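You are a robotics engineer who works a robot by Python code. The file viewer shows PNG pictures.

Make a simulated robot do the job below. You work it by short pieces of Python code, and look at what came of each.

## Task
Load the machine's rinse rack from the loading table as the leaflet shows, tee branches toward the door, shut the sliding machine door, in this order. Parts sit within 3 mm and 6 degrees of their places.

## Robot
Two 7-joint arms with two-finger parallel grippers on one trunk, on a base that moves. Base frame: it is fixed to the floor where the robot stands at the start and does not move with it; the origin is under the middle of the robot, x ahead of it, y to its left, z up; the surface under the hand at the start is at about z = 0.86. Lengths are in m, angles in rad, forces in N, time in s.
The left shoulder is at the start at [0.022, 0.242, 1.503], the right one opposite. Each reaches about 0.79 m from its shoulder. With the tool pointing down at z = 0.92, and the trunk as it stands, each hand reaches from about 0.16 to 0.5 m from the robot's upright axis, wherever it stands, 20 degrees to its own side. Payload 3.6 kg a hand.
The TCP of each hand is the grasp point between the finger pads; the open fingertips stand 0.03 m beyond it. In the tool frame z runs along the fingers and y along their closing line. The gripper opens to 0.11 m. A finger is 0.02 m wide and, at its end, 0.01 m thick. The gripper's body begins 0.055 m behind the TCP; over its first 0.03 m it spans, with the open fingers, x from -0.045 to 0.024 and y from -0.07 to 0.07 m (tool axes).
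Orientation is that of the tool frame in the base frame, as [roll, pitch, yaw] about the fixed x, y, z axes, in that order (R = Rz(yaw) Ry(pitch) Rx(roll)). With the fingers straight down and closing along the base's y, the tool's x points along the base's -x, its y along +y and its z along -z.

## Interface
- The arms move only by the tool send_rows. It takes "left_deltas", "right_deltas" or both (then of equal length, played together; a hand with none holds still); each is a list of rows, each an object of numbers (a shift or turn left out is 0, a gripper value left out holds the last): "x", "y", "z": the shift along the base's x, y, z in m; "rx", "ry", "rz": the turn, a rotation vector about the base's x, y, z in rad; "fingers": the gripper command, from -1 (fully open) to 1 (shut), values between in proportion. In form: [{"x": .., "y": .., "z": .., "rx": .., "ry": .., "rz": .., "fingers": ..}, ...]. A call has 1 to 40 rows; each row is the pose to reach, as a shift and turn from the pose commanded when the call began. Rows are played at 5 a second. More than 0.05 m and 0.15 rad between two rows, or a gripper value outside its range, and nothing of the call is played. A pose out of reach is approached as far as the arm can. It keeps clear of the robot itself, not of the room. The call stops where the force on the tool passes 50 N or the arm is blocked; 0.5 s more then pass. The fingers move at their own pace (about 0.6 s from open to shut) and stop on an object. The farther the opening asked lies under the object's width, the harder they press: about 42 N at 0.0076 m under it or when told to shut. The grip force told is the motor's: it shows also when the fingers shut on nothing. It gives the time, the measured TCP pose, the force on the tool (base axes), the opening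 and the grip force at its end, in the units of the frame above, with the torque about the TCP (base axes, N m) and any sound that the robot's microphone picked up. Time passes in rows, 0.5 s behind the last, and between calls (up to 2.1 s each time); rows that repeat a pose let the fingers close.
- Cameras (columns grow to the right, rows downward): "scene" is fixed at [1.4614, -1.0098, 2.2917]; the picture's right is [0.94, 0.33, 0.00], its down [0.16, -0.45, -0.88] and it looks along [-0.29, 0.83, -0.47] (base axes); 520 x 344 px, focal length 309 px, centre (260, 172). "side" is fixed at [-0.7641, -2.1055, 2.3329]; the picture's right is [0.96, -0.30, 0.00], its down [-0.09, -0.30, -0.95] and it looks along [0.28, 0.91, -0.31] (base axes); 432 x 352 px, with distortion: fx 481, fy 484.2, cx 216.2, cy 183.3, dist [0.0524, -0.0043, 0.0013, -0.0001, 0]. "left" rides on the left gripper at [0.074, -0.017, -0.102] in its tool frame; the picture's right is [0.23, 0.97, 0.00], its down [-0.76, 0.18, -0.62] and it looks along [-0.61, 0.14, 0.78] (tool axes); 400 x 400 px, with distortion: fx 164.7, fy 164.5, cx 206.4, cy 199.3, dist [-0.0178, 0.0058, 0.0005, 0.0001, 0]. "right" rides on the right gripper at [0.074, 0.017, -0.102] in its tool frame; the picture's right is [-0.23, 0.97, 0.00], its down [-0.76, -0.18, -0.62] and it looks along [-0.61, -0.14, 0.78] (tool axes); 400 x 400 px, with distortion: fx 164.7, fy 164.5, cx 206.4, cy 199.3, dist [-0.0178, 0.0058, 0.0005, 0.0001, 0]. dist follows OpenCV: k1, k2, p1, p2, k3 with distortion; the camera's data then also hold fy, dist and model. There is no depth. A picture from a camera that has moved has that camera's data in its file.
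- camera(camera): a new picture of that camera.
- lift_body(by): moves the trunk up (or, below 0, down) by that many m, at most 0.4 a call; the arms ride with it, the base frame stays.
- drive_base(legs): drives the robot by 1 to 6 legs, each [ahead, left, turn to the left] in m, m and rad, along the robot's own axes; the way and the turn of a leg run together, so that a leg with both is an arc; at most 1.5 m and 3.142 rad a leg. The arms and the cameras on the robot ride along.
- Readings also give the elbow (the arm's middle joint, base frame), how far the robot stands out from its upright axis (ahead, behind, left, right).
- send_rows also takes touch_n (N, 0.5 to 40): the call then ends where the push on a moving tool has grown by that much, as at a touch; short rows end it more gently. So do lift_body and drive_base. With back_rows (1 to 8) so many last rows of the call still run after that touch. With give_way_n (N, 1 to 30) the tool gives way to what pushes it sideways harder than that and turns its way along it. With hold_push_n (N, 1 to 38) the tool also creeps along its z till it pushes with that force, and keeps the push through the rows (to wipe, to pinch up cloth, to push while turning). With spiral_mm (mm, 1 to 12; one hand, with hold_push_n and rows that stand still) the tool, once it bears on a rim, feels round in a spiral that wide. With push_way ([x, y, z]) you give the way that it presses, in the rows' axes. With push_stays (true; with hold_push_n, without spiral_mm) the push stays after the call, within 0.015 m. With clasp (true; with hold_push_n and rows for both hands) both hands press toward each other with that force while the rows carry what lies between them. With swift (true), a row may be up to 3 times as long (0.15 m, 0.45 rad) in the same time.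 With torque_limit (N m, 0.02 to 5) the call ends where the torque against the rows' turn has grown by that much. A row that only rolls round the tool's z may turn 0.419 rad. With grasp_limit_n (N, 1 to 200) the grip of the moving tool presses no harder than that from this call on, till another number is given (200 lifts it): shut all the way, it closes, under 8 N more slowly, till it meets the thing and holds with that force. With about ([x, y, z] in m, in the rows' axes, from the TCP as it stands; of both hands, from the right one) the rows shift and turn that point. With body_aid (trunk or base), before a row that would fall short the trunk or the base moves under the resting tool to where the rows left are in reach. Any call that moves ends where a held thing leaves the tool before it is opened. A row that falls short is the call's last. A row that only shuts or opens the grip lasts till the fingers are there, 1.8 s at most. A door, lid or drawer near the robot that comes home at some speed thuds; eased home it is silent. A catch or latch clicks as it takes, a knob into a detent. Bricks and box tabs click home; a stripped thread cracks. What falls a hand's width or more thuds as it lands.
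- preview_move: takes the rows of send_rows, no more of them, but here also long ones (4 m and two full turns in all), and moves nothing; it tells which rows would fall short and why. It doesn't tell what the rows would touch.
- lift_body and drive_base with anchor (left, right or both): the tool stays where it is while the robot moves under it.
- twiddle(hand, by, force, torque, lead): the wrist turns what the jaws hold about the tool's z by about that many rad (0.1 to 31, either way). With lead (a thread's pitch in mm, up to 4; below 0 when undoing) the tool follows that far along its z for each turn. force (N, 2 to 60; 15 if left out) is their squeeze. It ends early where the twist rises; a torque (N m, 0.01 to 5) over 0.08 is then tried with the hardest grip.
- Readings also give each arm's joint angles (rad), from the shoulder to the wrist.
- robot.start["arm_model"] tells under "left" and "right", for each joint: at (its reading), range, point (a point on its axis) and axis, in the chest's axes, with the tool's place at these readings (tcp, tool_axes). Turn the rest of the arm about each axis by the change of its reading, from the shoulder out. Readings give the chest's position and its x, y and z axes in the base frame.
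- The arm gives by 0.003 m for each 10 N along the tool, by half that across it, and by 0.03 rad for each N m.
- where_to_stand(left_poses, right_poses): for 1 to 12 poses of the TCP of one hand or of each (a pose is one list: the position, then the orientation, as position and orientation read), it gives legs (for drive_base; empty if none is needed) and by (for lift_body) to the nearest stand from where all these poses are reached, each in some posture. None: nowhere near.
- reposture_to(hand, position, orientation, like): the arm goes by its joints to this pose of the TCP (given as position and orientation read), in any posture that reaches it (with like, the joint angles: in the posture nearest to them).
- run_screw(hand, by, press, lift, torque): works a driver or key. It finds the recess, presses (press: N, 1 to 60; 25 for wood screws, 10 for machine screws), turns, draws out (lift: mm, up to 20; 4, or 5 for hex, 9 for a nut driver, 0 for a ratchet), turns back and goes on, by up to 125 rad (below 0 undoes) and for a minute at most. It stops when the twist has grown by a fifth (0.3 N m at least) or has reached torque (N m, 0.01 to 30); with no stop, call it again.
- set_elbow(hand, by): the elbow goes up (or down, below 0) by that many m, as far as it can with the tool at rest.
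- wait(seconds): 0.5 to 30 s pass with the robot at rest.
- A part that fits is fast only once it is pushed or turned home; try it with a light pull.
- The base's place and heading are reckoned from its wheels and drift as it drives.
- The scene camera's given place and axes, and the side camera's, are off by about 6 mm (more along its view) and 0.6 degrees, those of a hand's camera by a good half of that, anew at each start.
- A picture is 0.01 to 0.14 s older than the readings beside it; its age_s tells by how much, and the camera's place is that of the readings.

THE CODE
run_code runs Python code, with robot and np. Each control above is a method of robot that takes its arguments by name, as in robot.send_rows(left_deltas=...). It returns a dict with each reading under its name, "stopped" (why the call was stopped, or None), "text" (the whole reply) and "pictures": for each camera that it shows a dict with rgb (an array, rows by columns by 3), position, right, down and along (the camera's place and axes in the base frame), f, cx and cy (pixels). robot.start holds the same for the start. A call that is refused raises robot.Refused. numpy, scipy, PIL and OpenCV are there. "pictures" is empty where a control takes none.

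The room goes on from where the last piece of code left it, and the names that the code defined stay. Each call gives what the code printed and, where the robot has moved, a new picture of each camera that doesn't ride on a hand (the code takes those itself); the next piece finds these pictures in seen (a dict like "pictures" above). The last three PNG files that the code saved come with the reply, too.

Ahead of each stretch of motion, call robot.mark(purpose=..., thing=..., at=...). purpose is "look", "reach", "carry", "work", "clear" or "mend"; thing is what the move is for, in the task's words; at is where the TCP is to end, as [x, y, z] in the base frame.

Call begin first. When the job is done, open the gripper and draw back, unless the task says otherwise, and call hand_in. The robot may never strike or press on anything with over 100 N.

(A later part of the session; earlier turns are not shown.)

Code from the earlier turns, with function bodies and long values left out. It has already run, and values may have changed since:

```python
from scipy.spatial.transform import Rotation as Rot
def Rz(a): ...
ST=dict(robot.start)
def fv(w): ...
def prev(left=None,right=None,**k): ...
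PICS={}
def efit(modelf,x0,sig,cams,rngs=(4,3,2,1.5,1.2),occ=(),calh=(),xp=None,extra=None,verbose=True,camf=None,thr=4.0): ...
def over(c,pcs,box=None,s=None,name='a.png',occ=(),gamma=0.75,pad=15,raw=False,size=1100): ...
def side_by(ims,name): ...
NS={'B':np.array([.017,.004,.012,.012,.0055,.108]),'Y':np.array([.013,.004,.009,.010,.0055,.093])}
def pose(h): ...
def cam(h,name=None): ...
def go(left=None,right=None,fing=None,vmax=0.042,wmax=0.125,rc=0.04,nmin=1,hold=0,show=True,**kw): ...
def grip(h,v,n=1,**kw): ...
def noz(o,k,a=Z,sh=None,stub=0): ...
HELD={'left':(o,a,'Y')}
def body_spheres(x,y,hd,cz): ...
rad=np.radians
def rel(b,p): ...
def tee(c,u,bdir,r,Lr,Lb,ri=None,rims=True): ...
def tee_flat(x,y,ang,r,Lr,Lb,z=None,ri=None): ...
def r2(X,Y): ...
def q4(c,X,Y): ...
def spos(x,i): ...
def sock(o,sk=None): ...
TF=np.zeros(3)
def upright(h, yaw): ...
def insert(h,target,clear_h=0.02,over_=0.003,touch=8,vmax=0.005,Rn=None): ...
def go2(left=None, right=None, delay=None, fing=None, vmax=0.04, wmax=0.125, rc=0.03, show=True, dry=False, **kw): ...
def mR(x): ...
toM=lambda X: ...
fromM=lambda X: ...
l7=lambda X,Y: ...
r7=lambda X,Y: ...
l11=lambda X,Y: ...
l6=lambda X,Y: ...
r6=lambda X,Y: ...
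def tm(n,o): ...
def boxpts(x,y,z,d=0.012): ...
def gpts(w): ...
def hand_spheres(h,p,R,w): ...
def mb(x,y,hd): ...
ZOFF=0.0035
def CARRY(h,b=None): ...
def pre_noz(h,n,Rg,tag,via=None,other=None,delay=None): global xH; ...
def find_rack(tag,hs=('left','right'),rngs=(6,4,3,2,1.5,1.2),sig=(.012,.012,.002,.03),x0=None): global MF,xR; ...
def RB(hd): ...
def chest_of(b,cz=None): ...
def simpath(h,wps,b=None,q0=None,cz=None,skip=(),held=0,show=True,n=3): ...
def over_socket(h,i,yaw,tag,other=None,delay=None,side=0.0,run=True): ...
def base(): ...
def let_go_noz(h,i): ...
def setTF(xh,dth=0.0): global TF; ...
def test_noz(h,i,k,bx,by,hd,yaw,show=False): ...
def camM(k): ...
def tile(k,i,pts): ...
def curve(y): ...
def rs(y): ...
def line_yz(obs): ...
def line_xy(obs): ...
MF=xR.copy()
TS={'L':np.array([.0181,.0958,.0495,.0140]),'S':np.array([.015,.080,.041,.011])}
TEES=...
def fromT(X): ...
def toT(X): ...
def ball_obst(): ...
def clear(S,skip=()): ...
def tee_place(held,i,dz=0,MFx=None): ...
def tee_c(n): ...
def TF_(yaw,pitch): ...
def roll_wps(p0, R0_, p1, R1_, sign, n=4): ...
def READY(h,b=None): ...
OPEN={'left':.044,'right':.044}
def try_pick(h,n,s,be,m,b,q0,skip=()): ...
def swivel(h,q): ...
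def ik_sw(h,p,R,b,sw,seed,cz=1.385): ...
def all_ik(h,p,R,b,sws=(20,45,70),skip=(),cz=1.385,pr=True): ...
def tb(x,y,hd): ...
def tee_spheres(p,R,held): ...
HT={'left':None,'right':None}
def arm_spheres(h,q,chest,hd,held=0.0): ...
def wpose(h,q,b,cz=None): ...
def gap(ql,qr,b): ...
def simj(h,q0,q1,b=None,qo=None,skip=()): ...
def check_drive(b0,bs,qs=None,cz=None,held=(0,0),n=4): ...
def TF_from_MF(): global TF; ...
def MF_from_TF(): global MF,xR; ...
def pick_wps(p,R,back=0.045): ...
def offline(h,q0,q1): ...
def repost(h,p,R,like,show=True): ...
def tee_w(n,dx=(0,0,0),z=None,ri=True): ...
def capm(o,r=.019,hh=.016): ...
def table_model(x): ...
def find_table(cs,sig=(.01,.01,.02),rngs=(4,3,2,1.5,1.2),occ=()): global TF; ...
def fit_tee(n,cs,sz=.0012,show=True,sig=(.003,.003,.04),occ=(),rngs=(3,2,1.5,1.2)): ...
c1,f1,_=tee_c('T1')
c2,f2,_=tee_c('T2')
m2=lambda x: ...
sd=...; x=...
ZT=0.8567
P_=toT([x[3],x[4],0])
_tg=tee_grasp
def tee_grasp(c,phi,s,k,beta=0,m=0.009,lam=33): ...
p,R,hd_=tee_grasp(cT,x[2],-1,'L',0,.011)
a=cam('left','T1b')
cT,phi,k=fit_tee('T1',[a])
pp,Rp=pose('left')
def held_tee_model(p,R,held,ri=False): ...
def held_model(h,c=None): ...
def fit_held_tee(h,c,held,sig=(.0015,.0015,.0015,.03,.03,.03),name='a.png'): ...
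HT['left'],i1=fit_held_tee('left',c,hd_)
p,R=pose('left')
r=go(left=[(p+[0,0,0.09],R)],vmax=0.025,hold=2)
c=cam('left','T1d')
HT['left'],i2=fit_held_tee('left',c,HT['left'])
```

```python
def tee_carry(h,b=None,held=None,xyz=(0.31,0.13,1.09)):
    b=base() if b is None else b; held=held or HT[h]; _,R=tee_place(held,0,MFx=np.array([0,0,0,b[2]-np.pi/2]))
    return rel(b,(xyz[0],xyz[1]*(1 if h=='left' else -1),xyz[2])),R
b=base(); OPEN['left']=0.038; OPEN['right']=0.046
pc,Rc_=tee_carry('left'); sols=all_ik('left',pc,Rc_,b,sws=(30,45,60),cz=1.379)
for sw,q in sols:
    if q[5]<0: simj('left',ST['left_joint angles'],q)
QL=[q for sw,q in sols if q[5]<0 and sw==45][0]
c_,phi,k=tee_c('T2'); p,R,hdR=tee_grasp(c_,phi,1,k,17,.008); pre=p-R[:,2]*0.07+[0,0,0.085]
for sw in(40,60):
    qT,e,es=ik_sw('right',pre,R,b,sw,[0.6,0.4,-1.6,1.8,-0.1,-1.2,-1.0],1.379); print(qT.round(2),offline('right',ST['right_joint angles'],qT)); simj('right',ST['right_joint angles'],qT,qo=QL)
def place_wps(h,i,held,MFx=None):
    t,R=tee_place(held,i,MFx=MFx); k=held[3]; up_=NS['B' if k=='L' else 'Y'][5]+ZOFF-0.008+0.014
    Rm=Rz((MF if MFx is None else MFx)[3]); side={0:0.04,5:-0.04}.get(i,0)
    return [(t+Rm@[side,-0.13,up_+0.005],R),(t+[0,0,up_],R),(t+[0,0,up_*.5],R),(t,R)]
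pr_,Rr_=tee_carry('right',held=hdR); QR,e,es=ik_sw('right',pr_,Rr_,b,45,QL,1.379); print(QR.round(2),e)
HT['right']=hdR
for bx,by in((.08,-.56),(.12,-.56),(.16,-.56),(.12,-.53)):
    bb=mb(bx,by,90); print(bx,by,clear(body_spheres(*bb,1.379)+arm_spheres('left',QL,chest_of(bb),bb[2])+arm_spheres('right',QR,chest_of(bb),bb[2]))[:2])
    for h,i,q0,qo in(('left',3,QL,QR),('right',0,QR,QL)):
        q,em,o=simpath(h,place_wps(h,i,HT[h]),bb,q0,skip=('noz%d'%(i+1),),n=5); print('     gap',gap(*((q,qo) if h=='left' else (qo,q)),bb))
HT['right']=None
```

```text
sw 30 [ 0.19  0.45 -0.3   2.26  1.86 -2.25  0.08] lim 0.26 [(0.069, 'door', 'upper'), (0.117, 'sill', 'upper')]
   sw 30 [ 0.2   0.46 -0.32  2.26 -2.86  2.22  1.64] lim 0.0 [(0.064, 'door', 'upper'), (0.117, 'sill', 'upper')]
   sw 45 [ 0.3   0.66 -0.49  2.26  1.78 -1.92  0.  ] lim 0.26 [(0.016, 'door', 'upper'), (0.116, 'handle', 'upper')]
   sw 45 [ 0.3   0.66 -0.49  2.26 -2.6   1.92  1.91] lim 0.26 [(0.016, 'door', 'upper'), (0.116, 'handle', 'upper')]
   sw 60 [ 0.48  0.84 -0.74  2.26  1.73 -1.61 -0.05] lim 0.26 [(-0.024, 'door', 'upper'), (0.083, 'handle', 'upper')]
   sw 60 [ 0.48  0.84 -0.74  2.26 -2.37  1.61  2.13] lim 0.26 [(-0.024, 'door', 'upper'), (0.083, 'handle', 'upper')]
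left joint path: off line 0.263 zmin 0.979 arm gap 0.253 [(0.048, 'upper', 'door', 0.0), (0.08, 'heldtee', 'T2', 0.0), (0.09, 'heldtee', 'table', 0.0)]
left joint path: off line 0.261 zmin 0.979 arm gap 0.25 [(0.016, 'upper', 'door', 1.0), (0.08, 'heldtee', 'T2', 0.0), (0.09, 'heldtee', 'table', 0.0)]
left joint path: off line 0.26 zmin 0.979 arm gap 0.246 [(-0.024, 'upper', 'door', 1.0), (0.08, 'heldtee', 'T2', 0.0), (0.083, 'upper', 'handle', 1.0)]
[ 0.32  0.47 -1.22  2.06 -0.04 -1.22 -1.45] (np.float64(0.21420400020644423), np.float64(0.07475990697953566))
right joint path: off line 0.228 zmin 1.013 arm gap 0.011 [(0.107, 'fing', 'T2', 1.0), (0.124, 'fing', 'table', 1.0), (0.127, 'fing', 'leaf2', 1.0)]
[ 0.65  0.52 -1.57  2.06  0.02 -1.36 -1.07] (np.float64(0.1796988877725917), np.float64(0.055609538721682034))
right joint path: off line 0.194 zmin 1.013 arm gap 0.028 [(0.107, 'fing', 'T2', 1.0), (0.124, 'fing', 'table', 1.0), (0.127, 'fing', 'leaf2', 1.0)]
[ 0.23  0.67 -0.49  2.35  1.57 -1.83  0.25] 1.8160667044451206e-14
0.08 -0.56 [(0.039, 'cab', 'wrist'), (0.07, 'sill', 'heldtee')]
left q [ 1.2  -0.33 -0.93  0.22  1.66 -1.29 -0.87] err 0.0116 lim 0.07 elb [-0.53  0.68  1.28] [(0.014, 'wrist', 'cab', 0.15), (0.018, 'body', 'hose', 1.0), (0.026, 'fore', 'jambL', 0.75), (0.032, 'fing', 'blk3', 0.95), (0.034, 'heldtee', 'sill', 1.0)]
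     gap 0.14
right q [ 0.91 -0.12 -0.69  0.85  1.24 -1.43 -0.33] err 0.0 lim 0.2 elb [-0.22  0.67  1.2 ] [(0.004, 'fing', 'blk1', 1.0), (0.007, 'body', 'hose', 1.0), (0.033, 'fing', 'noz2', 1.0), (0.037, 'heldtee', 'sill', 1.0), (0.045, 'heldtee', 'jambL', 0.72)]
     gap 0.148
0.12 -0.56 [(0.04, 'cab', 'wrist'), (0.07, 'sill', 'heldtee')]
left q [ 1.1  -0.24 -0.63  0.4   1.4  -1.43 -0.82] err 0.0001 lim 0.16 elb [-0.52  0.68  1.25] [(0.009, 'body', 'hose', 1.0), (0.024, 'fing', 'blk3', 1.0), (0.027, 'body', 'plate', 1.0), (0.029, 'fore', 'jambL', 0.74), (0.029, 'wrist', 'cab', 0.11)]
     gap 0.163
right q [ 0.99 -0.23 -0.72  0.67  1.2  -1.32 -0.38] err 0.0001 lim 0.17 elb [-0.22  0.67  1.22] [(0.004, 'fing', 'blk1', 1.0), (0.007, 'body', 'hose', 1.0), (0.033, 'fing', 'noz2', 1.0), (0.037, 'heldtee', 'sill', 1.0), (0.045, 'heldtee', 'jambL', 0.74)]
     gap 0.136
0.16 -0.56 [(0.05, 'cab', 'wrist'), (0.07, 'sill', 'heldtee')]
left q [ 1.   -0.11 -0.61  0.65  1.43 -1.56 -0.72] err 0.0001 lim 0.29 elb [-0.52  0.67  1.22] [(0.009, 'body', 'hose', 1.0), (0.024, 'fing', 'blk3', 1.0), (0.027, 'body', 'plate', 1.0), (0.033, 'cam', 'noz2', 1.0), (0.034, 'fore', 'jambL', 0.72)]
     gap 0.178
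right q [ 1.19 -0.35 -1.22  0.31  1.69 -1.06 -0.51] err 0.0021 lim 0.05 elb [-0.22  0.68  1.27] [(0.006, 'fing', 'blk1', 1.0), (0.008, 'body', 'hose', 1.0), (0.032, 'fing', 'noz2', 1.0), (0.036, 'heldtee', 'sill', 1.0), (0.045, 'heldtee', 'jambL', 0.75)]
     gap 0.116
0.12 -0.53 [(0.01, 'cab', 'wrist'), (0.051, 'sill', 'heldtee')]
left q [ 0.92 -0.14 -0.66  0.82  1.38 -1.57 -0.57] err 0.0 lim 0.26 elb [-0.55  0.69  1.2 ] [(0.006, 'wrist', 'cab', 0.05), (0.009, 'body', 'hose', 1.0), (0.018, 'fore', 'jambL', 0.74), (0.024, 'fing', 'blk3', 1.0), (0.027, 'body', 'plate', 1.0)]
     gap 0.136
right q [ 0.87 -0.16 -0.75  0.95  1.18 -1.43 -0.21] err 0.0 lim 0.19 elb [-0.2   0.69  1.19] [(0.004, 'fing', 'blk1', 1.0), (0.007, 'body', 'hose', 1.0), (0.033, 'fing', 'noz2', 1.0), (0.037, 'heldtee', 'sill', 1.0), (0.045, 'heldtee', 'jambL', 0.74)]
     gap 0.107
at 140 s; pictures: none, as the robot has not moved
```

```python
qL0=np.array(ST['left_joint angles']); pc,Rc_=tee_carry('left',xyz=(0.27,0.11,1.07))
pr_,Rr_=tee_carry('right',held=hdR,xyz=(0.27,0.13,1.07)); QR,e,es=ik_sw('right',pr_,Rr_,b,40,QR,1.379); print(QR.round(2),e)
p,R=pose('left')
for sg_ in(1,-1):
    w=roll_wps(p,R,pc,Rc_,sg_); q,em,o=simpath('left',w,n=3)
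    if em<0.003:
        for bx,by in((.13,-.545),(.2,-.545)): simpath('left',place_wps('left',3,HT['left']),mb(bx,by,90),q,skip=('noz4',),n=5)
rng=np.random.default_rng(1); best=[]
QLf,e,es=ik_sw('left',pc,Rc_,b,35,QL,1.379); print(QLf.round(2),e)
for t in range(3000):
    q=np.array([rng.uniform(-.3,.4),rng.uniform(.15,.55),rng.uniform(-.9,-.2),rng.uniform(1.6,2.35),rng.uniform(0,1.8),rng.uniform(-1.6,-.7),rng.uniform(-1.5,.3)])
    P_,R_=wpose('left',q,b)
    if P_[2]<1.04: continue
    o_=offline('left',qL0,q)[0]
    if o_<0.17: best.append((np.abs(q-qL0).max()+np.abs(q-QLf).max()+0.3*np.linalg.norm(q-QLf),o_,q,P_))
best.sort(key=lambda r:r[0])
for r_ in best[:4]: print(round(r_[0],2),round(r_[1],3),r_[2].round(2),r_[3]); simj('left',qL0,r_[2])
```

```text
[ 0.02  0.62 -0.41  2.45  1.46 -1.85  0.2 ] 4.4142586308035924e-13
left q [ 1.84  0.74 -2.48  2.35 -2.33  0.42 -2.96] err 0.0001 lim 0.03 elb [0.14 0.78 1.41] [(-0.058, 'upper', 'door', 0.65), (-0.001, 'upper', 'handle', 0.75), (0.081, 'heldtee', 'T2', 0.03)]
left q [ 1.97  0.19 -2.26  1.94 -1.74  0.34 -2.97] err 0.2038 lim 0.03 elb [-0.64  0.71  1.47] [(-0.013, 'upper', 'btn', 0.21), (0.01, 'upper', 'cab', 0.42), (0.064, 'fore', 'jambL', 0.74), (0.066, 'heldtee', 'sill', 0.16), (0.085, 'upper', 'wallL', 0.42)]
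left q [ 2.01  0.24 -2.53  1.97 -1.66  0.05 -2.97] err 0.1772 lim 0.04 elb [-0.59  0.71  1.48] [(0.005, 'upper', 'btn', 0.12), (0.018, 'upper', 'cab', 0.94), (0.051, 'heldtee', 'sill', 1.0), (0.067, 'fore', 'jambL', 0.94)]
left q [ 0.12  0.54 -0.45  2.35 -2.81  2.01  1.84] err 0.0 lim 0.05 elb [-0.05  0.73  1.11] [(0.045, 'upper', 'door', 1.0), (0.079, 'heldtee', 'T2', 0.15), (0.082, 'heldtee', 'table', 0.28)]
left q [ 0.96 -0.16 -0.61  0.71 -2.7   1.56  1.57] err 0.0 lim 0.03 elb [-0.53  0.68  1.21] [(0.009, 'body', 'hose', 1.0), (0.022, 'fore', 'jambL', 0.74), (0.024, 'fing', 'blk3', 1.0), (0.027, 'body', 'plate', 1.0), (0.033, 'cam', 'noz2', 1.0)]
left q [ 0.87 -0.   -0.55  0.92 -2.74  1.71  1.48] err 0.0 lim 0.03 elb [-0.51  0.67  1.19] [(0.009, 'body', 'hose', 1.0), (0.024, 'fing', 'blk3', 1.0), (0.027, 'body', 'plate', 1.0), (0.033, 'cam', 'noz2', 1.0), (0.035, 'fore', 'jambL', 0.71)]
[ 0.11  0.53 -0.44  2.35  1.67 -2.03  0.03] 3.644310998374866e-13
4.06 0.137 [ 0.28  0.55 -0.21  1.97  1.04 -1.48 -0.33] [0.3716 0.5967 1.095 ]
left joint path: off line 0.208 zmin 0.979 arm gap 0.262 [(0.039, 'upper', 'door', 0.95), (0.08, 'heldtee', 'T2', 0.0), (0.085, 'heldtee', 'sw', 0.7)]
4.07 0.145 [ 0.3   0.5  -0.22  2.19  1.19 -1.48  0.22] [0.338  0.5112 1.1751]
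left joint path: off line 0.216 zmin 0.979 arm gap 0.254 [(0.048, 'upper', 'door', 0.0), (0.08, 'heldtee', 'T2', 0.0), (0.09, 'heldtee', 'table', 0.0)]
4.07 0.164 [ 0.39  0.55 -0.58  2.18  1.02 -1.51 -0.05] [0.3133 0.4541 1.1212]
left joint path: off line 0.212 zmin 0.979 arm gap 0.226 [(0.048, 'upper', 'door', 0.0), (0.08, 'heldtee', 'T2', 0.0), (0.09, 'heldtee', 'table', 0.0)]
4.08 0.144 [ 0.31  0.28 -0.4   2.2   0.93 -1.38  0.22] [0.3305 0.4088 1.1873]
left joint path: off line 0.195 zmin 0.979 arm gap 0.182 [(0.048, 'upper', 'door', 0.0), (0.08, 'heldtee', 'T2', 0.0), (0.09, 'heldtee', 'table', 0.0)]
at 140 s; pictures: none, as the robot has not moved
```

```python
def tee_carry(h,b=None,held=None,xyz=(0.27,0.12,1.07),extra=0):
    b=base() if b is None else b; held=held or HT[h]; _,R=tee_place(held,0,MFx=np.array([0,0,0,b[2]-np.pi/2])); sg=1 if h=='left' else -1
    fw=Rz(b[2])@[1,0,0]; return rel(b,(xyz[0],xyz[1]*sg,xyz[2])),Rot.from_rotvec(-fw*sg*rad(extra)).as_matrix()@R
pc,Rc_=tee_carry('left',xyz=(0.28,0.12,1.06),extra=17); print(Rc_[:,2])
p,R=pose('left'); w=roll_wps(p,R,pc,Rc_,-1,n=6)
w=[(a_+[0,0,0.045*np.sin(np.pi*min(1,(i+1)/6))],r_) for i,(a_,r_) in enumerate(w)]
q,em,o=simpath('left',w,n=3); prev(left=w,wmax=0.14)
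simpath('left',place_wps('left',3,HT['left']),mb(.14,-.545,90),q,skip=('noz4',),n=5)
c_,phi,k=tee_c('T2'); p2,R2_,hdR=tee_grasp(c_,phi,1,k,17,.008); pre=p2-R2_[:,2]*0.05+[0,0,0.09]
qT,e,es=ik_sw('right',pre,R2_,b,60,qT,1.379); print(offline('right',ST['right_joint angles'],qT)); simj('right',ST['right_joint angles'],qT,qo=q); simj('right',ST['right_joint angles'],qT)
```

```text
[ 0.0206 -0.7674 -0.6408]
left q [-0.1   0.2  -0.03  2.22 -2.82  2.2   1.29] err 0.0 lim 0.04 elb [-0.11  0.64  1.07] [(0.046, 'upper', 'door', 0.05), (0.083, 'heldtee', 'T2', 0.03), (0.094, 'heldtee', 'table', 0.03)]
25 rows: every row is in reach
left q [ 0.95 -0.13 -0.61  0.75 -2.7   1.58  1.56] err 0.0 lim 0.04 elb [-0.53  0.68  1.21] [(0.009, 'body', 'hose', 1.0), (0.024, 'fing', 'blk3', 1.0), (0.024, 'fore', 'jambL', 0.74), (0.027, 'body', 'plate', 1.0), (0.033, 'cam', 'noz2', 1.0)]
(np.float64(0.18065813188095275), np.float64(0.06088358372460742))
right joint path: off line 0.192 zmin 1.008 arm gap 0.035 [(0.094, 'fing', 'T2', 1.0), (0.114, 'fing', 'leaf2', 1.0), (0.167, 'fing', 'gusB4', 0.0)]
right joint path: off line 0.192 zmin 1.008 arm gap 0.055 [(0.094, 'fing', 'T2', 1.0), (0.114, 'fing', 'leaf2', 1.0), (0.167, 'fing', 'gusB4', 0.0)]
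at 140 s; pictures: scene, side
```

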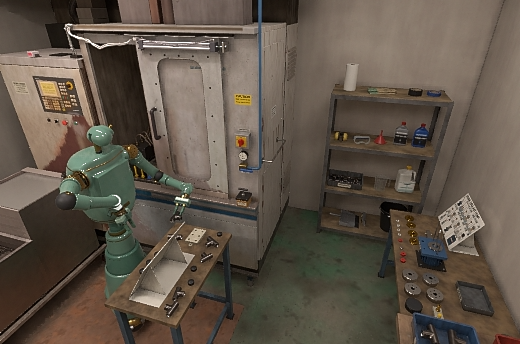

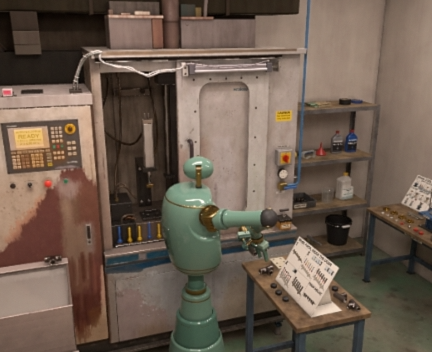

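```python
pc,Rc_=tee_carry('left',xyz=(0.28,0.185,1.08),extra=17)
w=roll_wps(p,R,pc,Rc_,-1,n=6); w=[(a_+[0,0,0.04*np.sin(np.pi*min(1,(i+1)/6))],r_) for i,(a_,r_) in enumerate(w)]
q,em,o=simpath('left',w,n=3); prev(left=w,wmax=0.14); simj('right',ST['right_joint angles'],qT,qo=q)
assert em<0.002 and o[0][0]>0.035
robot.mark(purpose='carry',thing='large tee',at=list(pc))
go(left=w,wmax=0.14)
c=cam('left','T1e'); HT['left'],i2=fit_held_tee('left',c,HT['left'])
print(clear(arm_spheres('left',ST['left_joint angles'],chest_of(base()),base()[2]))[:3]); simj('right',ST['right_joint angles'],qT)
```

```text
left q [-0.1   0.28  0.17  2.22 -2.76  2.38  1.14] err 0.0 lim 0.11 elb [-0.11  0.67  1.08] [(0.04, 'upper', 'door', 0.15), (0.084, 'heldtee', 'T2', 0.03), (0.094, 'heldtee', 'table', 0.03)]
25 rows: every row is in reach
right joint path: off line 0.192 zmin 1.008 arm gap 0.075 [(0.094, 'fing', 'T2', 1.0), (0.114, 'fing', 'leaf2', 1.0), (0.167, 'fing', 'gusB4', 0.0)]
t 145.6 stopped: None base [-0.1263, 0.3367, 0.013] chest z 1.3794 out [0.364, 0.303, 0.443, 0.538]
  left [0.1563 0.5245 1.0816] [3.136 0.867 1.59 ] F [0.7, 0.7, -5.8] open 0.0373 42.2 q [-0.11  0.44  0.08  2.21 -2.51  2.1   1.35] elb [-0.11  0.71  1.09]
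  right [0.2086 0.1407 1.1118] [ 3.141  0.349 -2.791] F [0.2, -0.5, -1.1] open 0.0453 0.1 q [ 2.    0.85 -2.42  2.45 -2.53  1.11 -2.  ] elb [ 0.12 -0.12  1.44]
  >> left joints allow a turn about the tool's z of: [4.712, -1.92]
fit n,med px [(116, 0.15)]
in hand shift mm [-0.0991 -0.0372  0.4607] turn deg [0.12 0.16 0.32] sd [0.25 0.19 0.28]
[(0.06, 'door', 'upper'), (0.108, 'sill', 'upper'), (0.144, 'table', 'heldtee')]
right joint path: off line 0.192 zmin 1.008 arm gap 0.076 [(0.095, 'fing', 'T2', 1.0), (0.114, 'fing', 'leaf2', 1.0), (0.168, 'fing', 'gusB4', 0.0)]
at 146 s; pictures: scene, side, a.png
```

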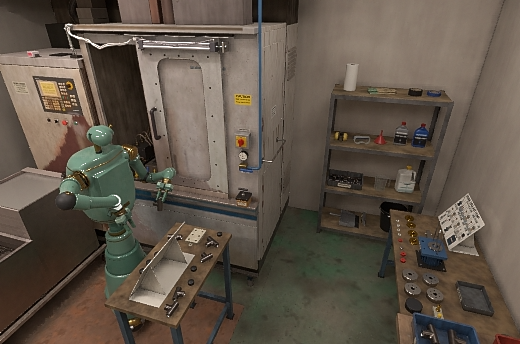

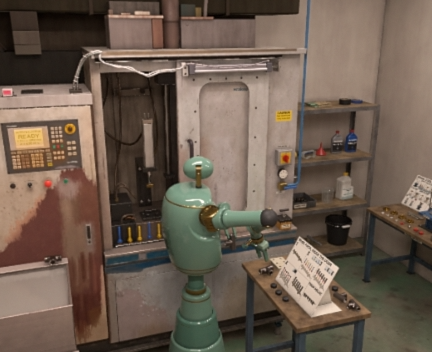

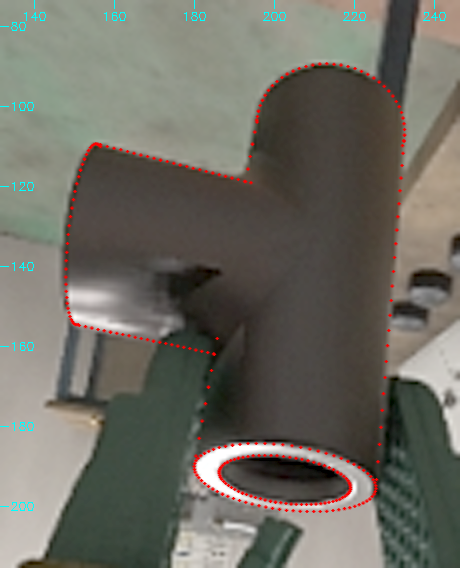

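```python
robot.mark(purpose='reach',thing='large tee',at=list(p2))
try:
    repost('right',pre,R2_,qT)
    c=cam('right','T2a'); cT,phi,k=fit_tee('T2',[c],occ=held_model('left'))
except robot.Refused as e: print('refused',e)
```

```text
t 148.8 stopped: None base [-0.1263, 0.3367, 0.013] chest z 1.3787 out [0.415, 0.303, 0.445, 0.42]
  left [0.1563 0.5247 1.0816] [3.132 0.869 1.587] F [0.5, 0.1, -5.6] open 0.0373 42.0 q [-0.11  0.44  0.08  2.22 -2.5   2.1   1.36] elb [-0.11  0.71  1.09]
  right [0.248  0.3345 1.0082] [-2.632 -0.934 -0.139] F [-0.1, 0.1, -0.2] open 0.0453 0.0 q [ 0.62  0.49 -1.51  1.99  0.01 -1.3  -1.14] elb [ 0.06 -0.02  1.14]
fit n,med px [(67, 0.17)]
T2 [ 0.3394  0.3767 -1.2793  0.8572] moved mm [2.0456 3.2975] deg 0.40025856825744366 sd [0.5323 0.3802 5.7575 0.7491]
at 149 s; pictures: scene, side, a.png
```

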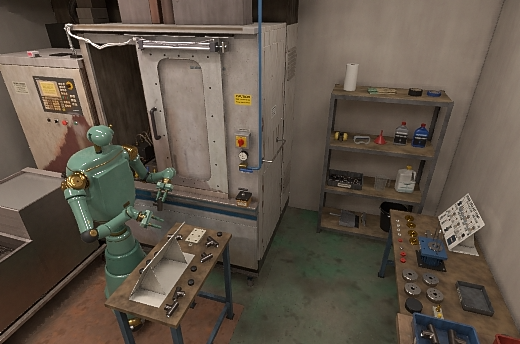

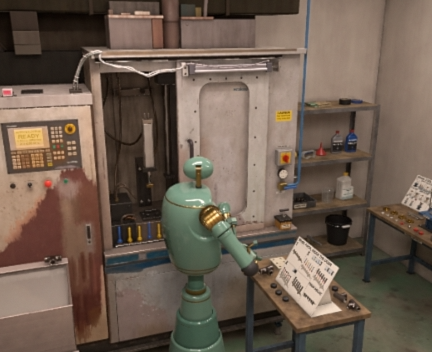

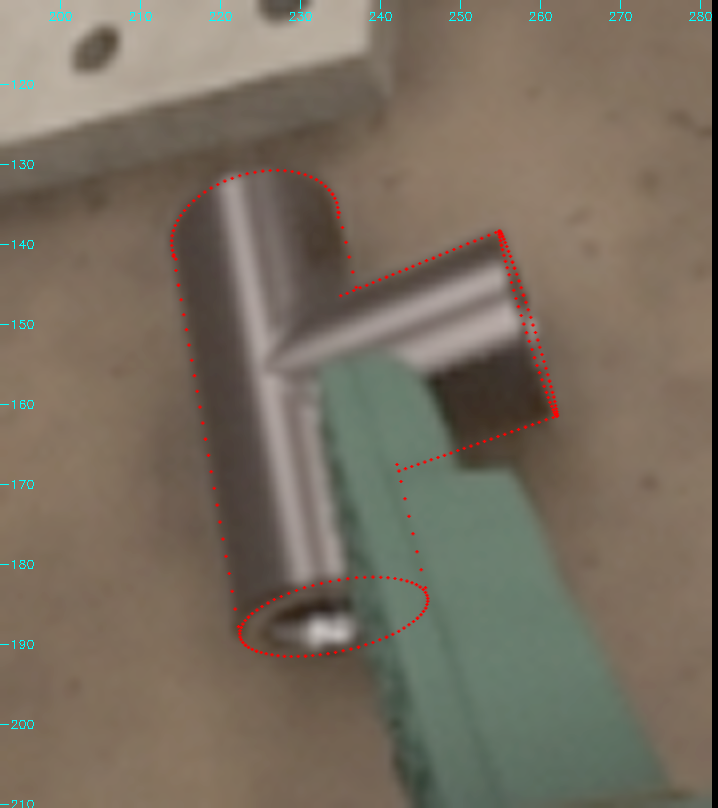

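```python
TS['L']=np.array([.0188,.0947,.0496,.0135])
def approach_tee(h,n,s,be,m,tag,cphi=None,via=(),other=None,delay=None,back=0.04):
    c_,phi,k=tee_c(n) if cphi is None else cphi; p,R,held=tee_grasp(c_,phi,s,k,be,m); w=list(via)+[(p-R[:,2]*back+[0,0,.007],R)]
    q,em,o=simpath(h,w+[(p,R)],skip=(n,'table','leg1','leg2','leg3','leg4'),n=3)
    assert em<0.002 and o[0][0]>0.008
    robot.mark(purpose='reach',thing=('large' if k=='L' else 'small')+' tee',at=list(p))
    kw={h:w}
    if other: kw['left' if h=='right' else 'right']=other
    go2(**kw,fing={h:fv(2*TS[k][0]+(0.008 if be else 0.012))},vmax=0.034,wmax=0.14,rc=0.02,delay=delay)
    return fit_tee(n,[cam(h,tag)],occ=held_model('left')+held_model('right'))
def close_in_tee(h,n,s,be,m,tag,cphi):
    c_,phi,k=cphi; p,R,held=tee_grasp(c_,phi,s,k,be,m)
    r=go(**{h:[(p-R[:,2]*0.022+[0,0,.002],R),(p,R)]},vmax=0.012 if not be else 0.005,rc=0.008,touch_n=5)
    c2,phi2,k=fit_tee(n,[cam(h,tag)]); pp,Rp=pose(h); print('tee in tool',Rp.T@(c2-pp),'planned',held[0])
    bd=np.array([np.cos(phi2),np.sin(phi2),0]); u=Rz(s*np.pi/2)@bd; return (Rp.T@(c2-pp),Rp.T@u,Rp.T@bd,k)
cp=approach_tee('right','T2',1,17,.008,'T2b')
```

```text
right q [ 0.6   0.3  -1.59  1.43 -0.3  -0.92 -0.98] err 0.0 lim 0.6 elb [0.07 0.03 1.12] [(0.066, 'fing', 'leaf0', 1.0), (0.09, 'body', 'C1', 1.0), (0.091, 'fing', 'holder', 1.0)]
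t 150.1 stopped: None base [-0.1263, 0.3367, 0.013] chest z 1.379 out [0.426, 0.303, 0.445, 0.397]
  left [0.1565 0.5246 1.0816] [3.134 0.868 1.587] F [0.8, -0.4, -6.2] open 0.0373 41.9 q [-0.11  0.44  0.08  2.21 -2.5   2.1   1.36] elb [-0.11  0.71  1.09]
  right [0.2588 0.3385 0.9177] [-2.622 -0.932 -0.139] F [0.6, -0.4, -0.2] open 0.0453 0.1 q [ 0.58  0.4  -1.6   1.65 -0.26 -1.04 -0.99] elb [ 0.06 -0.    1.12]
  >> right joints allow a turn about the tool's z of: [3.142, -2.967]
fit n,med px [(121, 0.28)]
T2 [ 0.3406  0.3774 -1.2818  0.8573] moved mm [1.1786 0.731 ] deg -0.14184766768285678 sd [0.3584 0.2313 3.9485 0.3706]
at 150 s; pictures: scene, side, a.png
```

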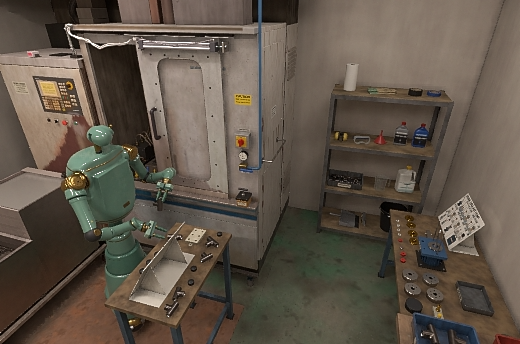

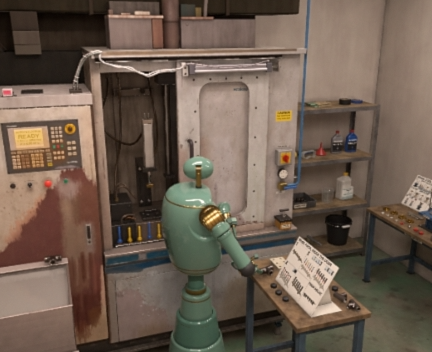

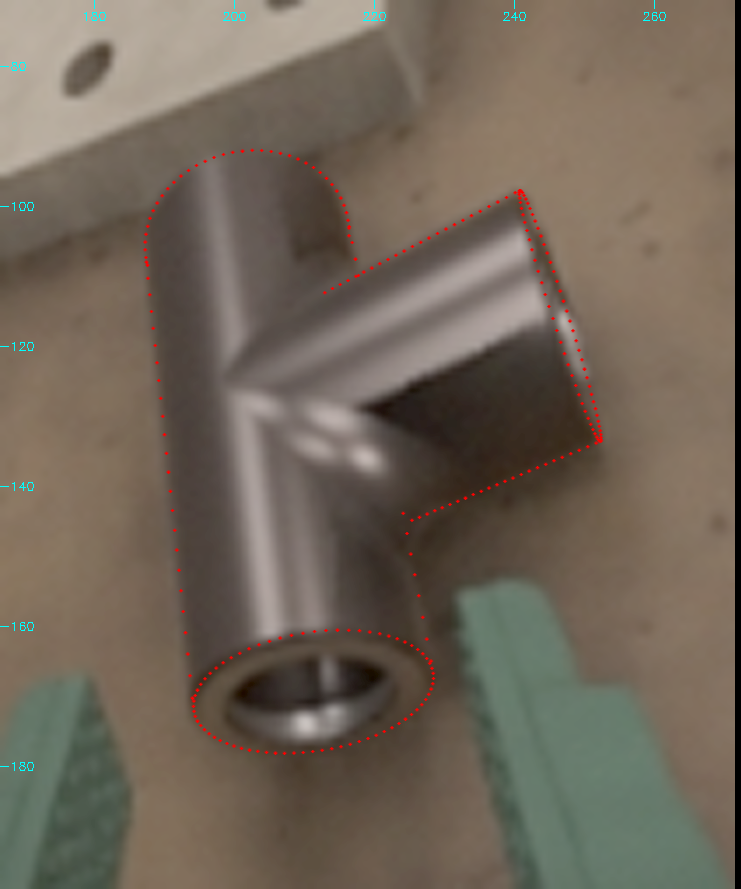

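```python
hdR=close_in_tee('right','T2',1,17,.008,'T2c',cp)
```

```text
t 152.6 stopped: None base [-0.1263, 0.3367, 0.013] chest z 1.379 out [0.458, 0.303, 0.445, 0.367]
  left [0.1564 0.5247 1.0816] [3.134 0.869 1.587] F [-0.4, 1.1, -4.5] open 0.0373 41.7 q [-0.11  0.44  0.08  2.21 -2.5   2.1   1.36] elb [-0.11  0.71  1.09]
  right [0.2909 0.3568 0.8933] [-2.642 -0.928 -0.123] F [0.5, -0.1, -0.4] open 0.0453 0.1 q [ 0.62  0.29 -1.6   1.42 -0.28 -0.92 -0.98] elb [0.07 0.04 1.12]
  >> right joints allow a turn about the tool's z of: [2.793, -2.967]
fit n,med px [(114, 0.28)]
T2 [ 0.34    0.3764 -1.279   0.8567] moved mm [-0.5799 -1.0525] deg 0.15956878926438883 sd [0.23   0.1412 2.8779 0.278 ]
tee in tool [0.0139 0.0009 0.0539] planned [ 0.015  -0.      0.0546]
at 153 s; pictures: scene, side, a.png
```

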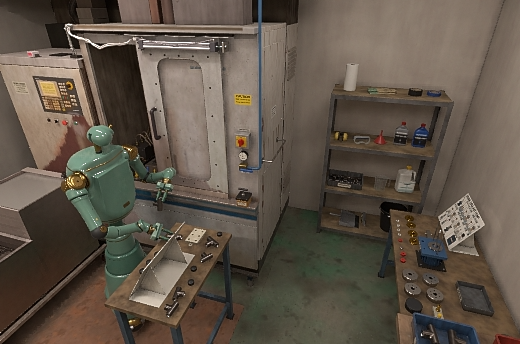

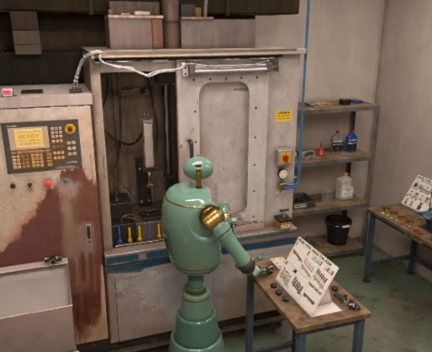

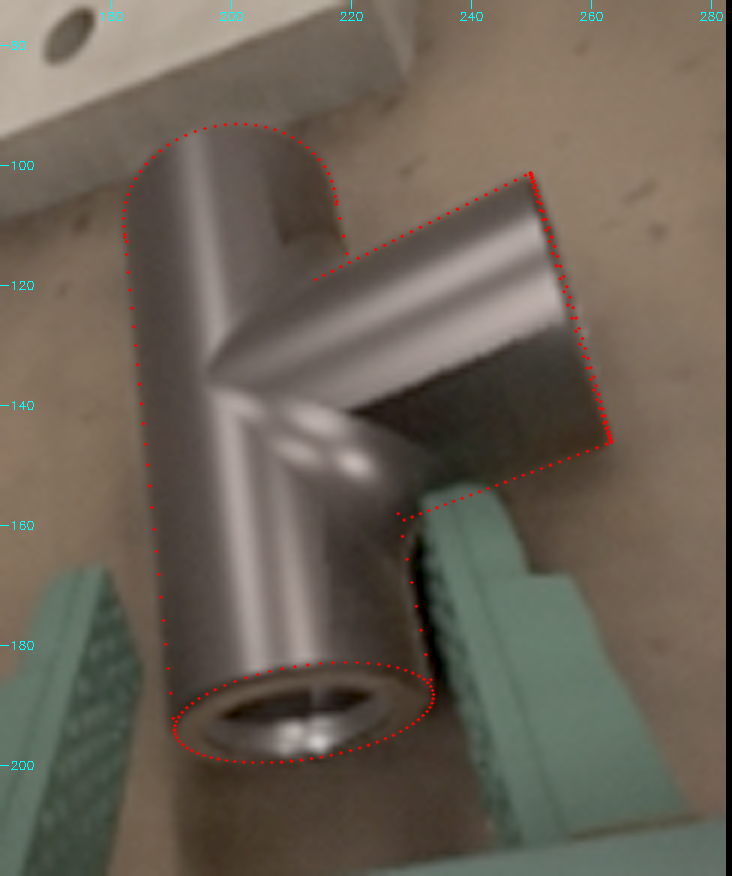

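```python
def grip_tee(h,n,held,tag,up_=0.03):
    r=grip(h,1,show=False); print('grip',r[h+'_opening'],r[h+'_grip_force'],r[h+'_ft_force']); OPEN[h]=r[h+'_opening']
    HT[h],i1=fit_held_tee(h,cam(h,tag+'g'),held); TEES.pop(n)
    p,R=pose(h); robot.mark(purpose='carry',thing=('large' if held[3]=='L' else 'small')+' tee',at=list(p+[0,0,up_]))
    r=go(**{h:[(p+[0,0,up_],R)]},vmax=0.015); print(r[h+'_moment'])
    HT[h],i2=fit_held_tee(h,cam(h,tag+'h'),HT[h]); side_by([i1,i2],'a.png')
grip_tee('right','T2',hdR,'T2')
```

```text
grip 0.0381 42.0 [-1.2, -1.3, 1.2]
fit n,med px [(167, 0.39)]
in hand shift mm [ 0.2652 -0.8387 -0.7423] turn deg [0.41 1.1  1.23] sd [0.24 0.37 0.25]
t 154.8 stopped: None base [-0.1263, 0.3367, 0.013] chest z 1.3788 out [0.456, 0.303, 0.445, 0.377]
  left [0.1567 0.5247 1.0815] [3.134 0.869 1.587] F [0.4, 0.5, -5.5] open 0.0373 42.7 q [-0.11  0.44  0.08  2.21 -2.5   2.1   1.36] elb [-0.11  0.71  1.09]
  right [0.2902 0.3563 0.9228] [-2.64  -0.925 -0.126] F [-0.1, -0.9, -5.5] open 0.0381 41.6 q [ 0.64  0.34 -1.58  1.56 -0.18 -1.   -1.05] elb [0.08 0.02 1.13]
  >> right joints allow a turn about the tool's z of: [2.793, -2.967]
[-0.04, 0.22, 0.01]
fit n,med px [(167, 0.31)]
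in hand shift mm [-0.4827 -0.1508 -1.0668] turn deg [-0.09 -1.72  0.06] sd [0.22 0.25 0.28]
at 155 s; pictures: scene, side, a.png
```

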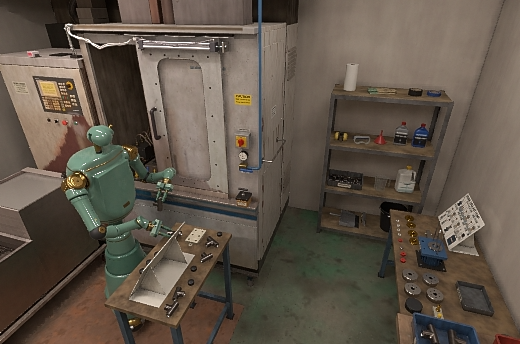

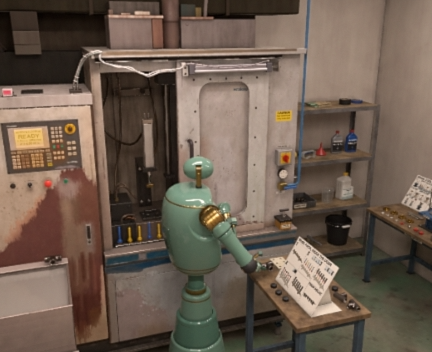

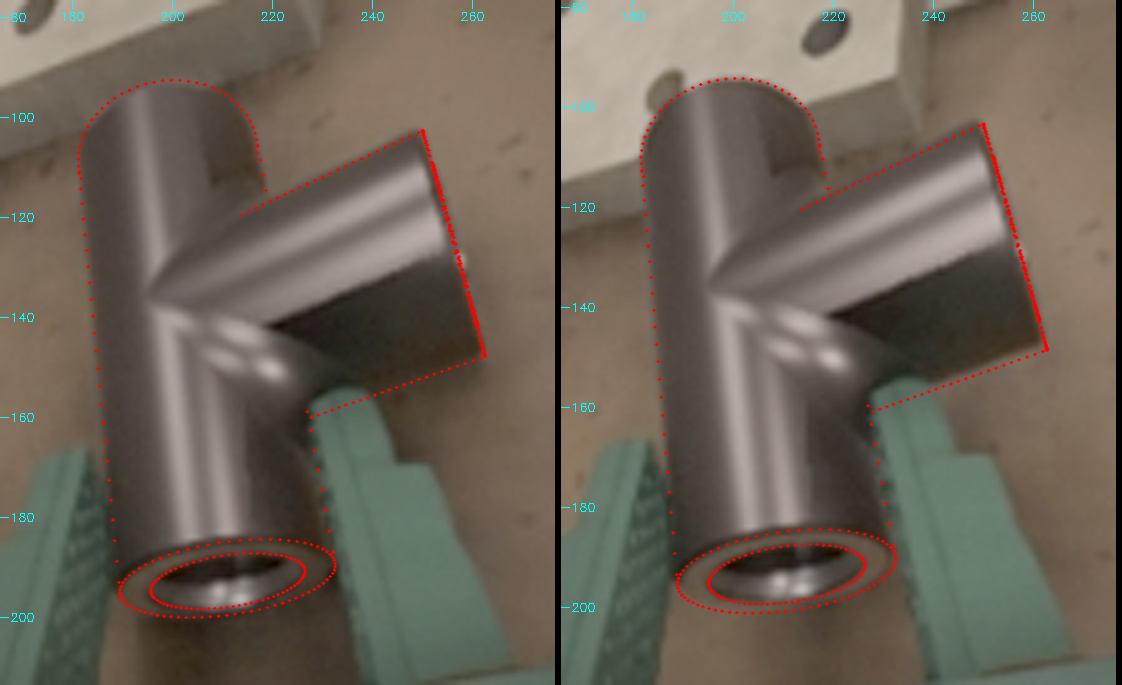

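```python
import inspect
print(pose('left'), pose('right'), base())
```

```text
(array([0.1562, 0.5238, 1.0808]), array([[-0.0108,  0.9997,  0.0197],
       [ 0.6456,  0.022 , -0.7634],
       [-0.7636,  0.0045, -0.6456]])) (array([0.2907, 0.3569, 0.9234]), array([[ 0.5972,  0.2712,  0.7548],
       [-0.076 , -0.9177,  0.3899],
       [ 0.7985, -0.2902, -0.5274]])) [-0.1227  0.3363  0.0106]
at 155 s; pictures: none, as the robot has not moved
```

```python
pc,Rc=tee_carry('right',xyz=(0.27,0.13,1.07)); p,R=pose('right'); print(pc,Rc,Rot.from_matrix(Rc@R.T).magnitude())
wR=[(p+[-0.01,0,0.06],Rot.from_rotvec(Rot.from_matrix(Rc@R.T).as_rotvec()*0.12).as_matrix()@R),(pc,Rc)]
qR,em,o=simpath('right',wR,held=0.08,n=5)
go2(right=wR,dry=True,vmax=0.035,wmax=0.13)
qs={'left':ST['left_joint angles'],'right':qR}
b0=base()
for st in ([mb(0.135,-0.545,90)],[mb(0.25,-0.62,45),mb(0.135,-0.545,90)]):
    print(np.round(st,3)); check_drive(b0,st,qs,held=(0.08,0.08),n=6)
print(toM(np.r_[b0[:2],0]))
```

```text
[0.1487 0.2092 1.07  ] [[-0.2135 -0.9665  0.1424]
 [-0.8135  0.2565  0.522 ]
 [-0.541  -0.0044 -0.841 ]] 2.239153385279764
right q [ 0.08  0.71 -0.49  2.44  1.45 -1.75  0.2 ] err 0.0 lim 0.07 elb [-0.05 -0.1   1.13] [(-0.011, 'held', 'table', 0.04), (0.041, 'heldtee', 'holder', 0.04), (0.047, 'heldtee', 'leaf1', 0.04), (0.093, 'heldtee', 'C1', 0.57), (0.196, 'body', 'gusB4', 0.96)]
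20 rows; arm gap (np.float64(0.078), 2) every row is in reach
[[-0.344  0.402  1.606]]
drive [(-0.039, 'L', 'wrist', 'door', 0.29), (-0.016, 'L', 'wrist', 'cab', 0.86), (0.004, 'L', 'wrist', 'jambL', 0.79), (0.032, 'L', 'wrist', 'wallL', 0.79), (0.045, 'L', 'held', 'sill', 0.57), (0.072, 'B', 'base', 'sill', 0.71)]
[[-0.227  0.332  0.82 ]
 [-0.344  0.402  1.606]]
drive [(0.006, 'L', 'wrist', 'cab', 1.71), (0.007, 'L', 'wrist', 'door', 0.64), (0.041, 'L', 'wrist', 'jambL', 1.57), (0.065, 'L', 'wrist', 'wallL', 1.64), (0.068, 'L', 'held', 'sill', 1.5), (0.081, 'R', 'heldtee', 'sill', 2.0)]
[ 0.3541 -0.6188 -0.9262]
at 155 s; pictures: scene, side
```

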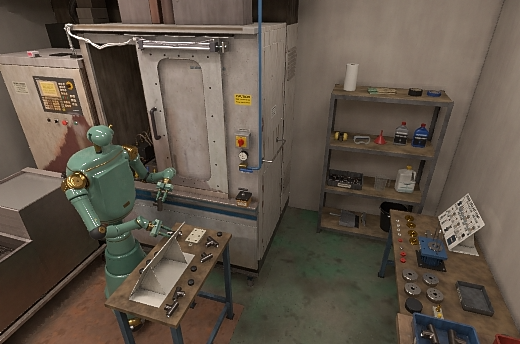

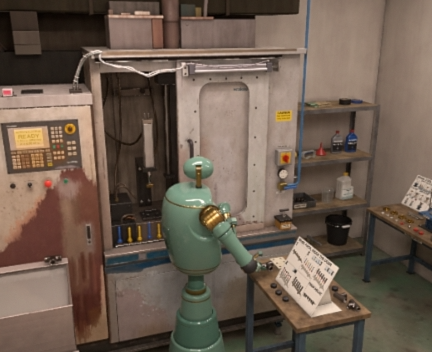

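```python
pl,Rl=tee_carry('left',xyz=(0.27,0.12,1.08)); print(pl, Rot.from_matrix(Rl@pose('left')[1].T).magnitude())
qL,em,o=simpath('left',[(pl,Rl)],held=0.08,n=3)
go2(left=[(pl,Rl)],right=wR,dry=True,vmax=0.035,wmax=0.13,delay={'left':12})
qs={'left':qL,'right':qR}
for st in ([mb(0.135,-0.545,90)],[mb(0.24,-0.67,60),mb(0.135,-0.545,90)],[mb(0.19,-0.68,75),mb(0.135,-0.545,90)],[mb(0.17,-0.66,90),mb(0.135,-0.545,90)]):
    print(np.round(st,3)); check_drive(b0,st,qs,held=(0.08,0.08),n=6)
bM=mb(0.135,-0.545,90)
for h,i,q in(('left',3,qL),('right',0,qR)):
    simpath(h,place_wps(h,i,HT[h]),b=bM,q0=q,n=5)
```

```text
[0.146  0.4592 1.08  ] 0.2877791545927563
left q [ 0.1   0.53 -0.38  2.38 -2.83  2.09  1.78] err 0.0 lim 0.03 elb [-0.06  0.73  1.1 ] [(0.047, 'upper', 'door', 1.0), (0.107, 'upper', 'sill', 0.2), (0.134, 'upper', 'handle', 1.0)]
20 rows; arm gap (np.float64(0.081), 2) every row is in reach
[[-0.344  0.402  1.606]]
drive [(0.026, 'L', 'upper', 'door', 0.07), (0.057, 'L', 'upper', 'cab', 0.64), (0.059, 'L', 'heldtee', 'sill', 0.71), (0.072, 'B', 'base', 'sill', 0.71), (0.079, 'L', 'upper', 'jambL', 0.57), (0.081, 'R', 'heldtee', 'sill', 1.0)]
[[-0.235  0.281  1.082]
 [-0.344  0.402  1.606]]
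drive [(0.041, 'L', 'upper', 'door', 0.07), (0.069, 'L', 'wrist', 'cab', 2.0), (0.081, 'R', 'heldtee', 'sill', 2.0), (0.088, 'L', 'heldtee', 'sill', 2.0), (0.09, 'B', 'base', 'sill', 2.0), (0.095, 'L', 'upper', 'tank', 2.0)]
[[-0.285  0.269  1.344]
 [-0.344  0.402  1.606]]
drive [(0.038, 'L', 'upper', 'door', 0.07), (0.069, 'L', 'wrist', 'cab', 2.0), (0.081, 'R', 'heldtee', 'sill', 2.0), (0.088, 'L', 'heldtee', 'sill', 2.0), (0.09, 'B', 'base', 'sill', 2.0), (0.095, 'L', 'upper', 'tank', 2.0)]
[[-0.305  0.289  1.606]
 [-0.344  0.402  1.606]]
drive [(0.035, 'L', 'upper', 'door', 0.07), (0.069, 'L', 'wrist', 'cab', 2.0), (0.081, 'R', 'heldtee', 'sill', 2.0), (0.088, 'L', 'heldtee', 'sill', 2.0), (0.09, 'B', 'base', 'sill', 2.0), (0.095, 'L', 'upper', 'tank', 2.0)]
left q [ 0.95 -0.14 -0.6   0.74 -2.7   1.57  1.57] err 0.0 lim 0.03 elb [-0.53  0.68  1.21] [(-0.024, 'heldtee', 'noz4', 0.89), (0.009, 'body', 'hose', 1.0), (0.023, 'fore', 'jambL', 0.74), (0.024, 'fing', 'blk3', 1.0), (0.027, 'body', 'plate', 1.0)]
right q [ 0.96 -0.25 -0.74  0.71  1.18 -1.34 -0.35] err 0.0 lim 0.11 elb [-0.21  0.68  1.21] [(-0.025, 'heldtee', 'noz1', 0.9), (0.005, 'body', 'hose', 1.0), (0.008, 'fing', 'blk1', 1.0), (0.037, 'heldtee', 'sill', 1.0), (0.044, 'heldtee', 'jambL', 0.75)]
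at 155 s; pictures: scene, side
```

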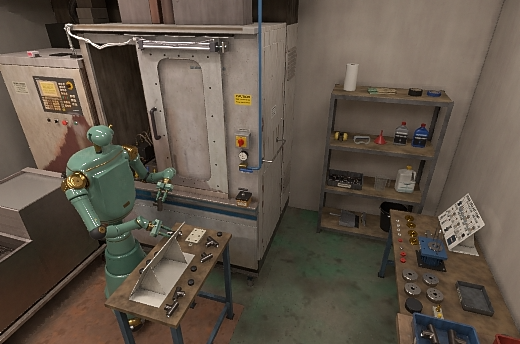

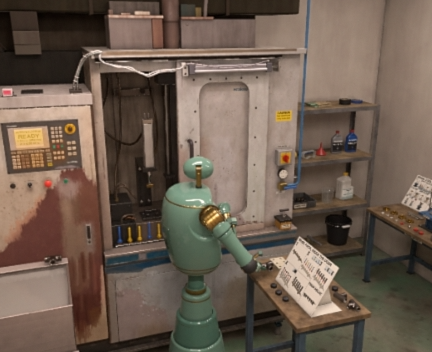

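```python
qs={'left':ST['left_joint angles'],'right':qR}
for st in ([mb(0.26,-0.71,40),mb(0.135,-0.545,90)],[mb(0.22,-0.73,60),mb(0.135,-0.545,90)],[mb(0.2,-0.74,70),mb(0.135,-0.56,90)],[mb(0.27,-0.72,35),mb(0.16,-0.7,80),mb(0.135,-0.545,90)]):
    print(np.round(st,3)); check_drive(b0,st,qs,held=(0.08,0.08),n=6)
print(sorted(clear(arm_spheres('left',np.array(ST['left_joint angles']),chest_of(b0,None),b0[2],0.08)))[:3])
simpath('left',place_wps('left',3,HT['left']),b=bM,n=6)
```

```text
[[-0.214  0.242  0.733]
 [-0.344  0.402  1.606]]
drive [(0.023, 'L', 'wrist', 'cab', 1.79), (0.058, 'L', 'upper', 'door', 0.0), (0.069, 'L', 'wrist', 'jambL', 1.64), (0.08, 'L', 'heldtee', 'sill', 1.93), (0.081, 'R', 'heldtee', 'sill', 2.0), (0.09, 'B', 'base', 'sill', 2.0)]
[[-0.253  0.221  1.082]
 [-0.344  0.402  1.606]]
drive [(0.047, 'L', 'wrist', 'door', 0.43), (0.051, 'L', 'wrist', 'cab', 1.86), (0.081, 'L', 'heldtee', 'sill', 2.0), (0.081, 'R', 'heldtee', 'sill', 2.0), (0.09, 'B', 'base', 'sill', 2.0), (0.098, 'L', 'upper', 'tank', 2.0)]
[[-0.272  0.21   1.257]
 [-0.344  0.387  1.606]]
drive [(0.039, 'L', 'wrist', 'door', 0.36), (0.067, 'L', 'wrist', 'cab', 2.0), (0.094, 'L', 'heldtee', 'sill', 2.0), (0.095, 'R', 'heldtee', 'sill', 2.0), (0.098, 'L', 'upper', 'tank', 2.0), (0.105, 'B', 'base', 'sill', 2.0)]
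[[-0.203  0.232  0.646]
 [-0.314  0.248  1.431]
 [-0.344  0.402  1.606]]
drive [(0.052, 'L', 'wrist', 'cab', 3.0), (0.058, 'L', 'upper', 'door', 0.0), (0.081, 'L', 'heldtee', 'sill', 3.0), (0.081, 'R', 'heldtee', 'sill', 3.0), (0.09, 'B', 'base', 'sill', 3.0), (0.098, 'L', 'upper', 'tank', 3.0)]
[(0.058, 'door', 'upper'), (0.107, 'sill', 'upper'), (0.143, 'table', 'heldtee')]
left q [ 0.95 -0.14 -0.6   0.74 -2.7   1.57  1.57] err 0.0 lim 0.04 elb [-0.53  0.68  1.21] [(-0.024, 'heldtee', 'noz4', 0.9), (0.009, 'body', 'hose', 1.0), (0.009, 'wrist', 'cab', 0.19), (0.023, 'fore', 'jambL', 0.76), (0.024, 'fing', 'blk3', 1.0), (0.027, 'body', 'plate', 1.0)]
at 155 s; pictures: none, as the robot has not moved
```

```python
robot.mark(purpose='carry',thing='large tee',at=list(pc))
go2(right=wR,vmax=0.035,wmax=0.13)
qs={h:ST[h+'_joint angles'] for h in('left','right')}; print(qs)
st=[mb(0.225,-0.73,58),mb(0.135,-0.55,90)]
check_drive(base(),st,qs,held=(0.08,0.08),n=5)
HT['right'],im=fit_held_tee('right',cam('right','rc0'),HT['right'])
```

```text
t 159.2 stopped: None base [-0.1263, 0.3367, 0.013] chest z 1.3792 out [0.344, 0.303, 0.445, 0.517]
  left [0.1566 0.5246 1.0815] [3.134 0.868 1.587] F [0.8, 0.5, -4.6] open 0.0373 42.0 q [-0.11  0.44  0.08  2.21 -2.5   2.1   1.36] elb [-0.11  0.71  1.09]
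  right [0.1487 0.208  1.0693] [-3.127  0.572 -1.823] F [-0.2, 1.1, -5.0] open 0.0381 42.2 q [ 0.1   0.74 -0.53  2.44  1.42 -1.69  0.19] elb [-0.05 -0.1   1.14]
  >> right joints allow a turn about the tool's z of: [2.793, -3.142]
{'left': [-0.108, 0.445, 0.077, 2.213, -2.505, 2.096, 1.358], 'right': [0.099, 0.745, -0.532, 2.438, 1.415, -1.688, 0.187]}
drive [(0.05, 'L', 'wrist', 'door', 0.43), (0.053, 'L', 'wrist', 'cab', 1.79), (0.082, 'R', 'heldtee', 'sill', 2.0), (0.085, 'L', 'heldtee', 'sill', 2.0), (0.095, 'B', 'base', 'sill', 2.0)]
Traceback (most recent call last):
  File "code20", line 17, in cam
    p,R=pose(h); c['hand']=h; c['opening']=ST[h+'_opening']; c['tcp']=(p,R)
        ~~~~^^^
  File "code20", line 12, in pose
    if h not in EST or EST[h][2]!=len(LOG): fuse(h)
                                            ~~~~^^^
  File "code20", line 5, in fuse
    c=robot.camera(camera=h)['pictures'][h]; c['hand']=h; a,Ra=tp(c); b,Rb=np.array(ST[h+'_position']),E2R(ST[h+'_orientation'])
                                                               ~~^^^
  File "code18", line 4, in tp
    h=c['hand']; u,_,vt=np.linalg.svd(Rc(c)); R=(u@vt).T@NOMR[h]; return np.array(c['position'])-R@NOMC[h],R
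                                      ~~^^^
TypeError: 'numpy.ndarray' object is not callable
at 159 s; pictures: scene, side
```

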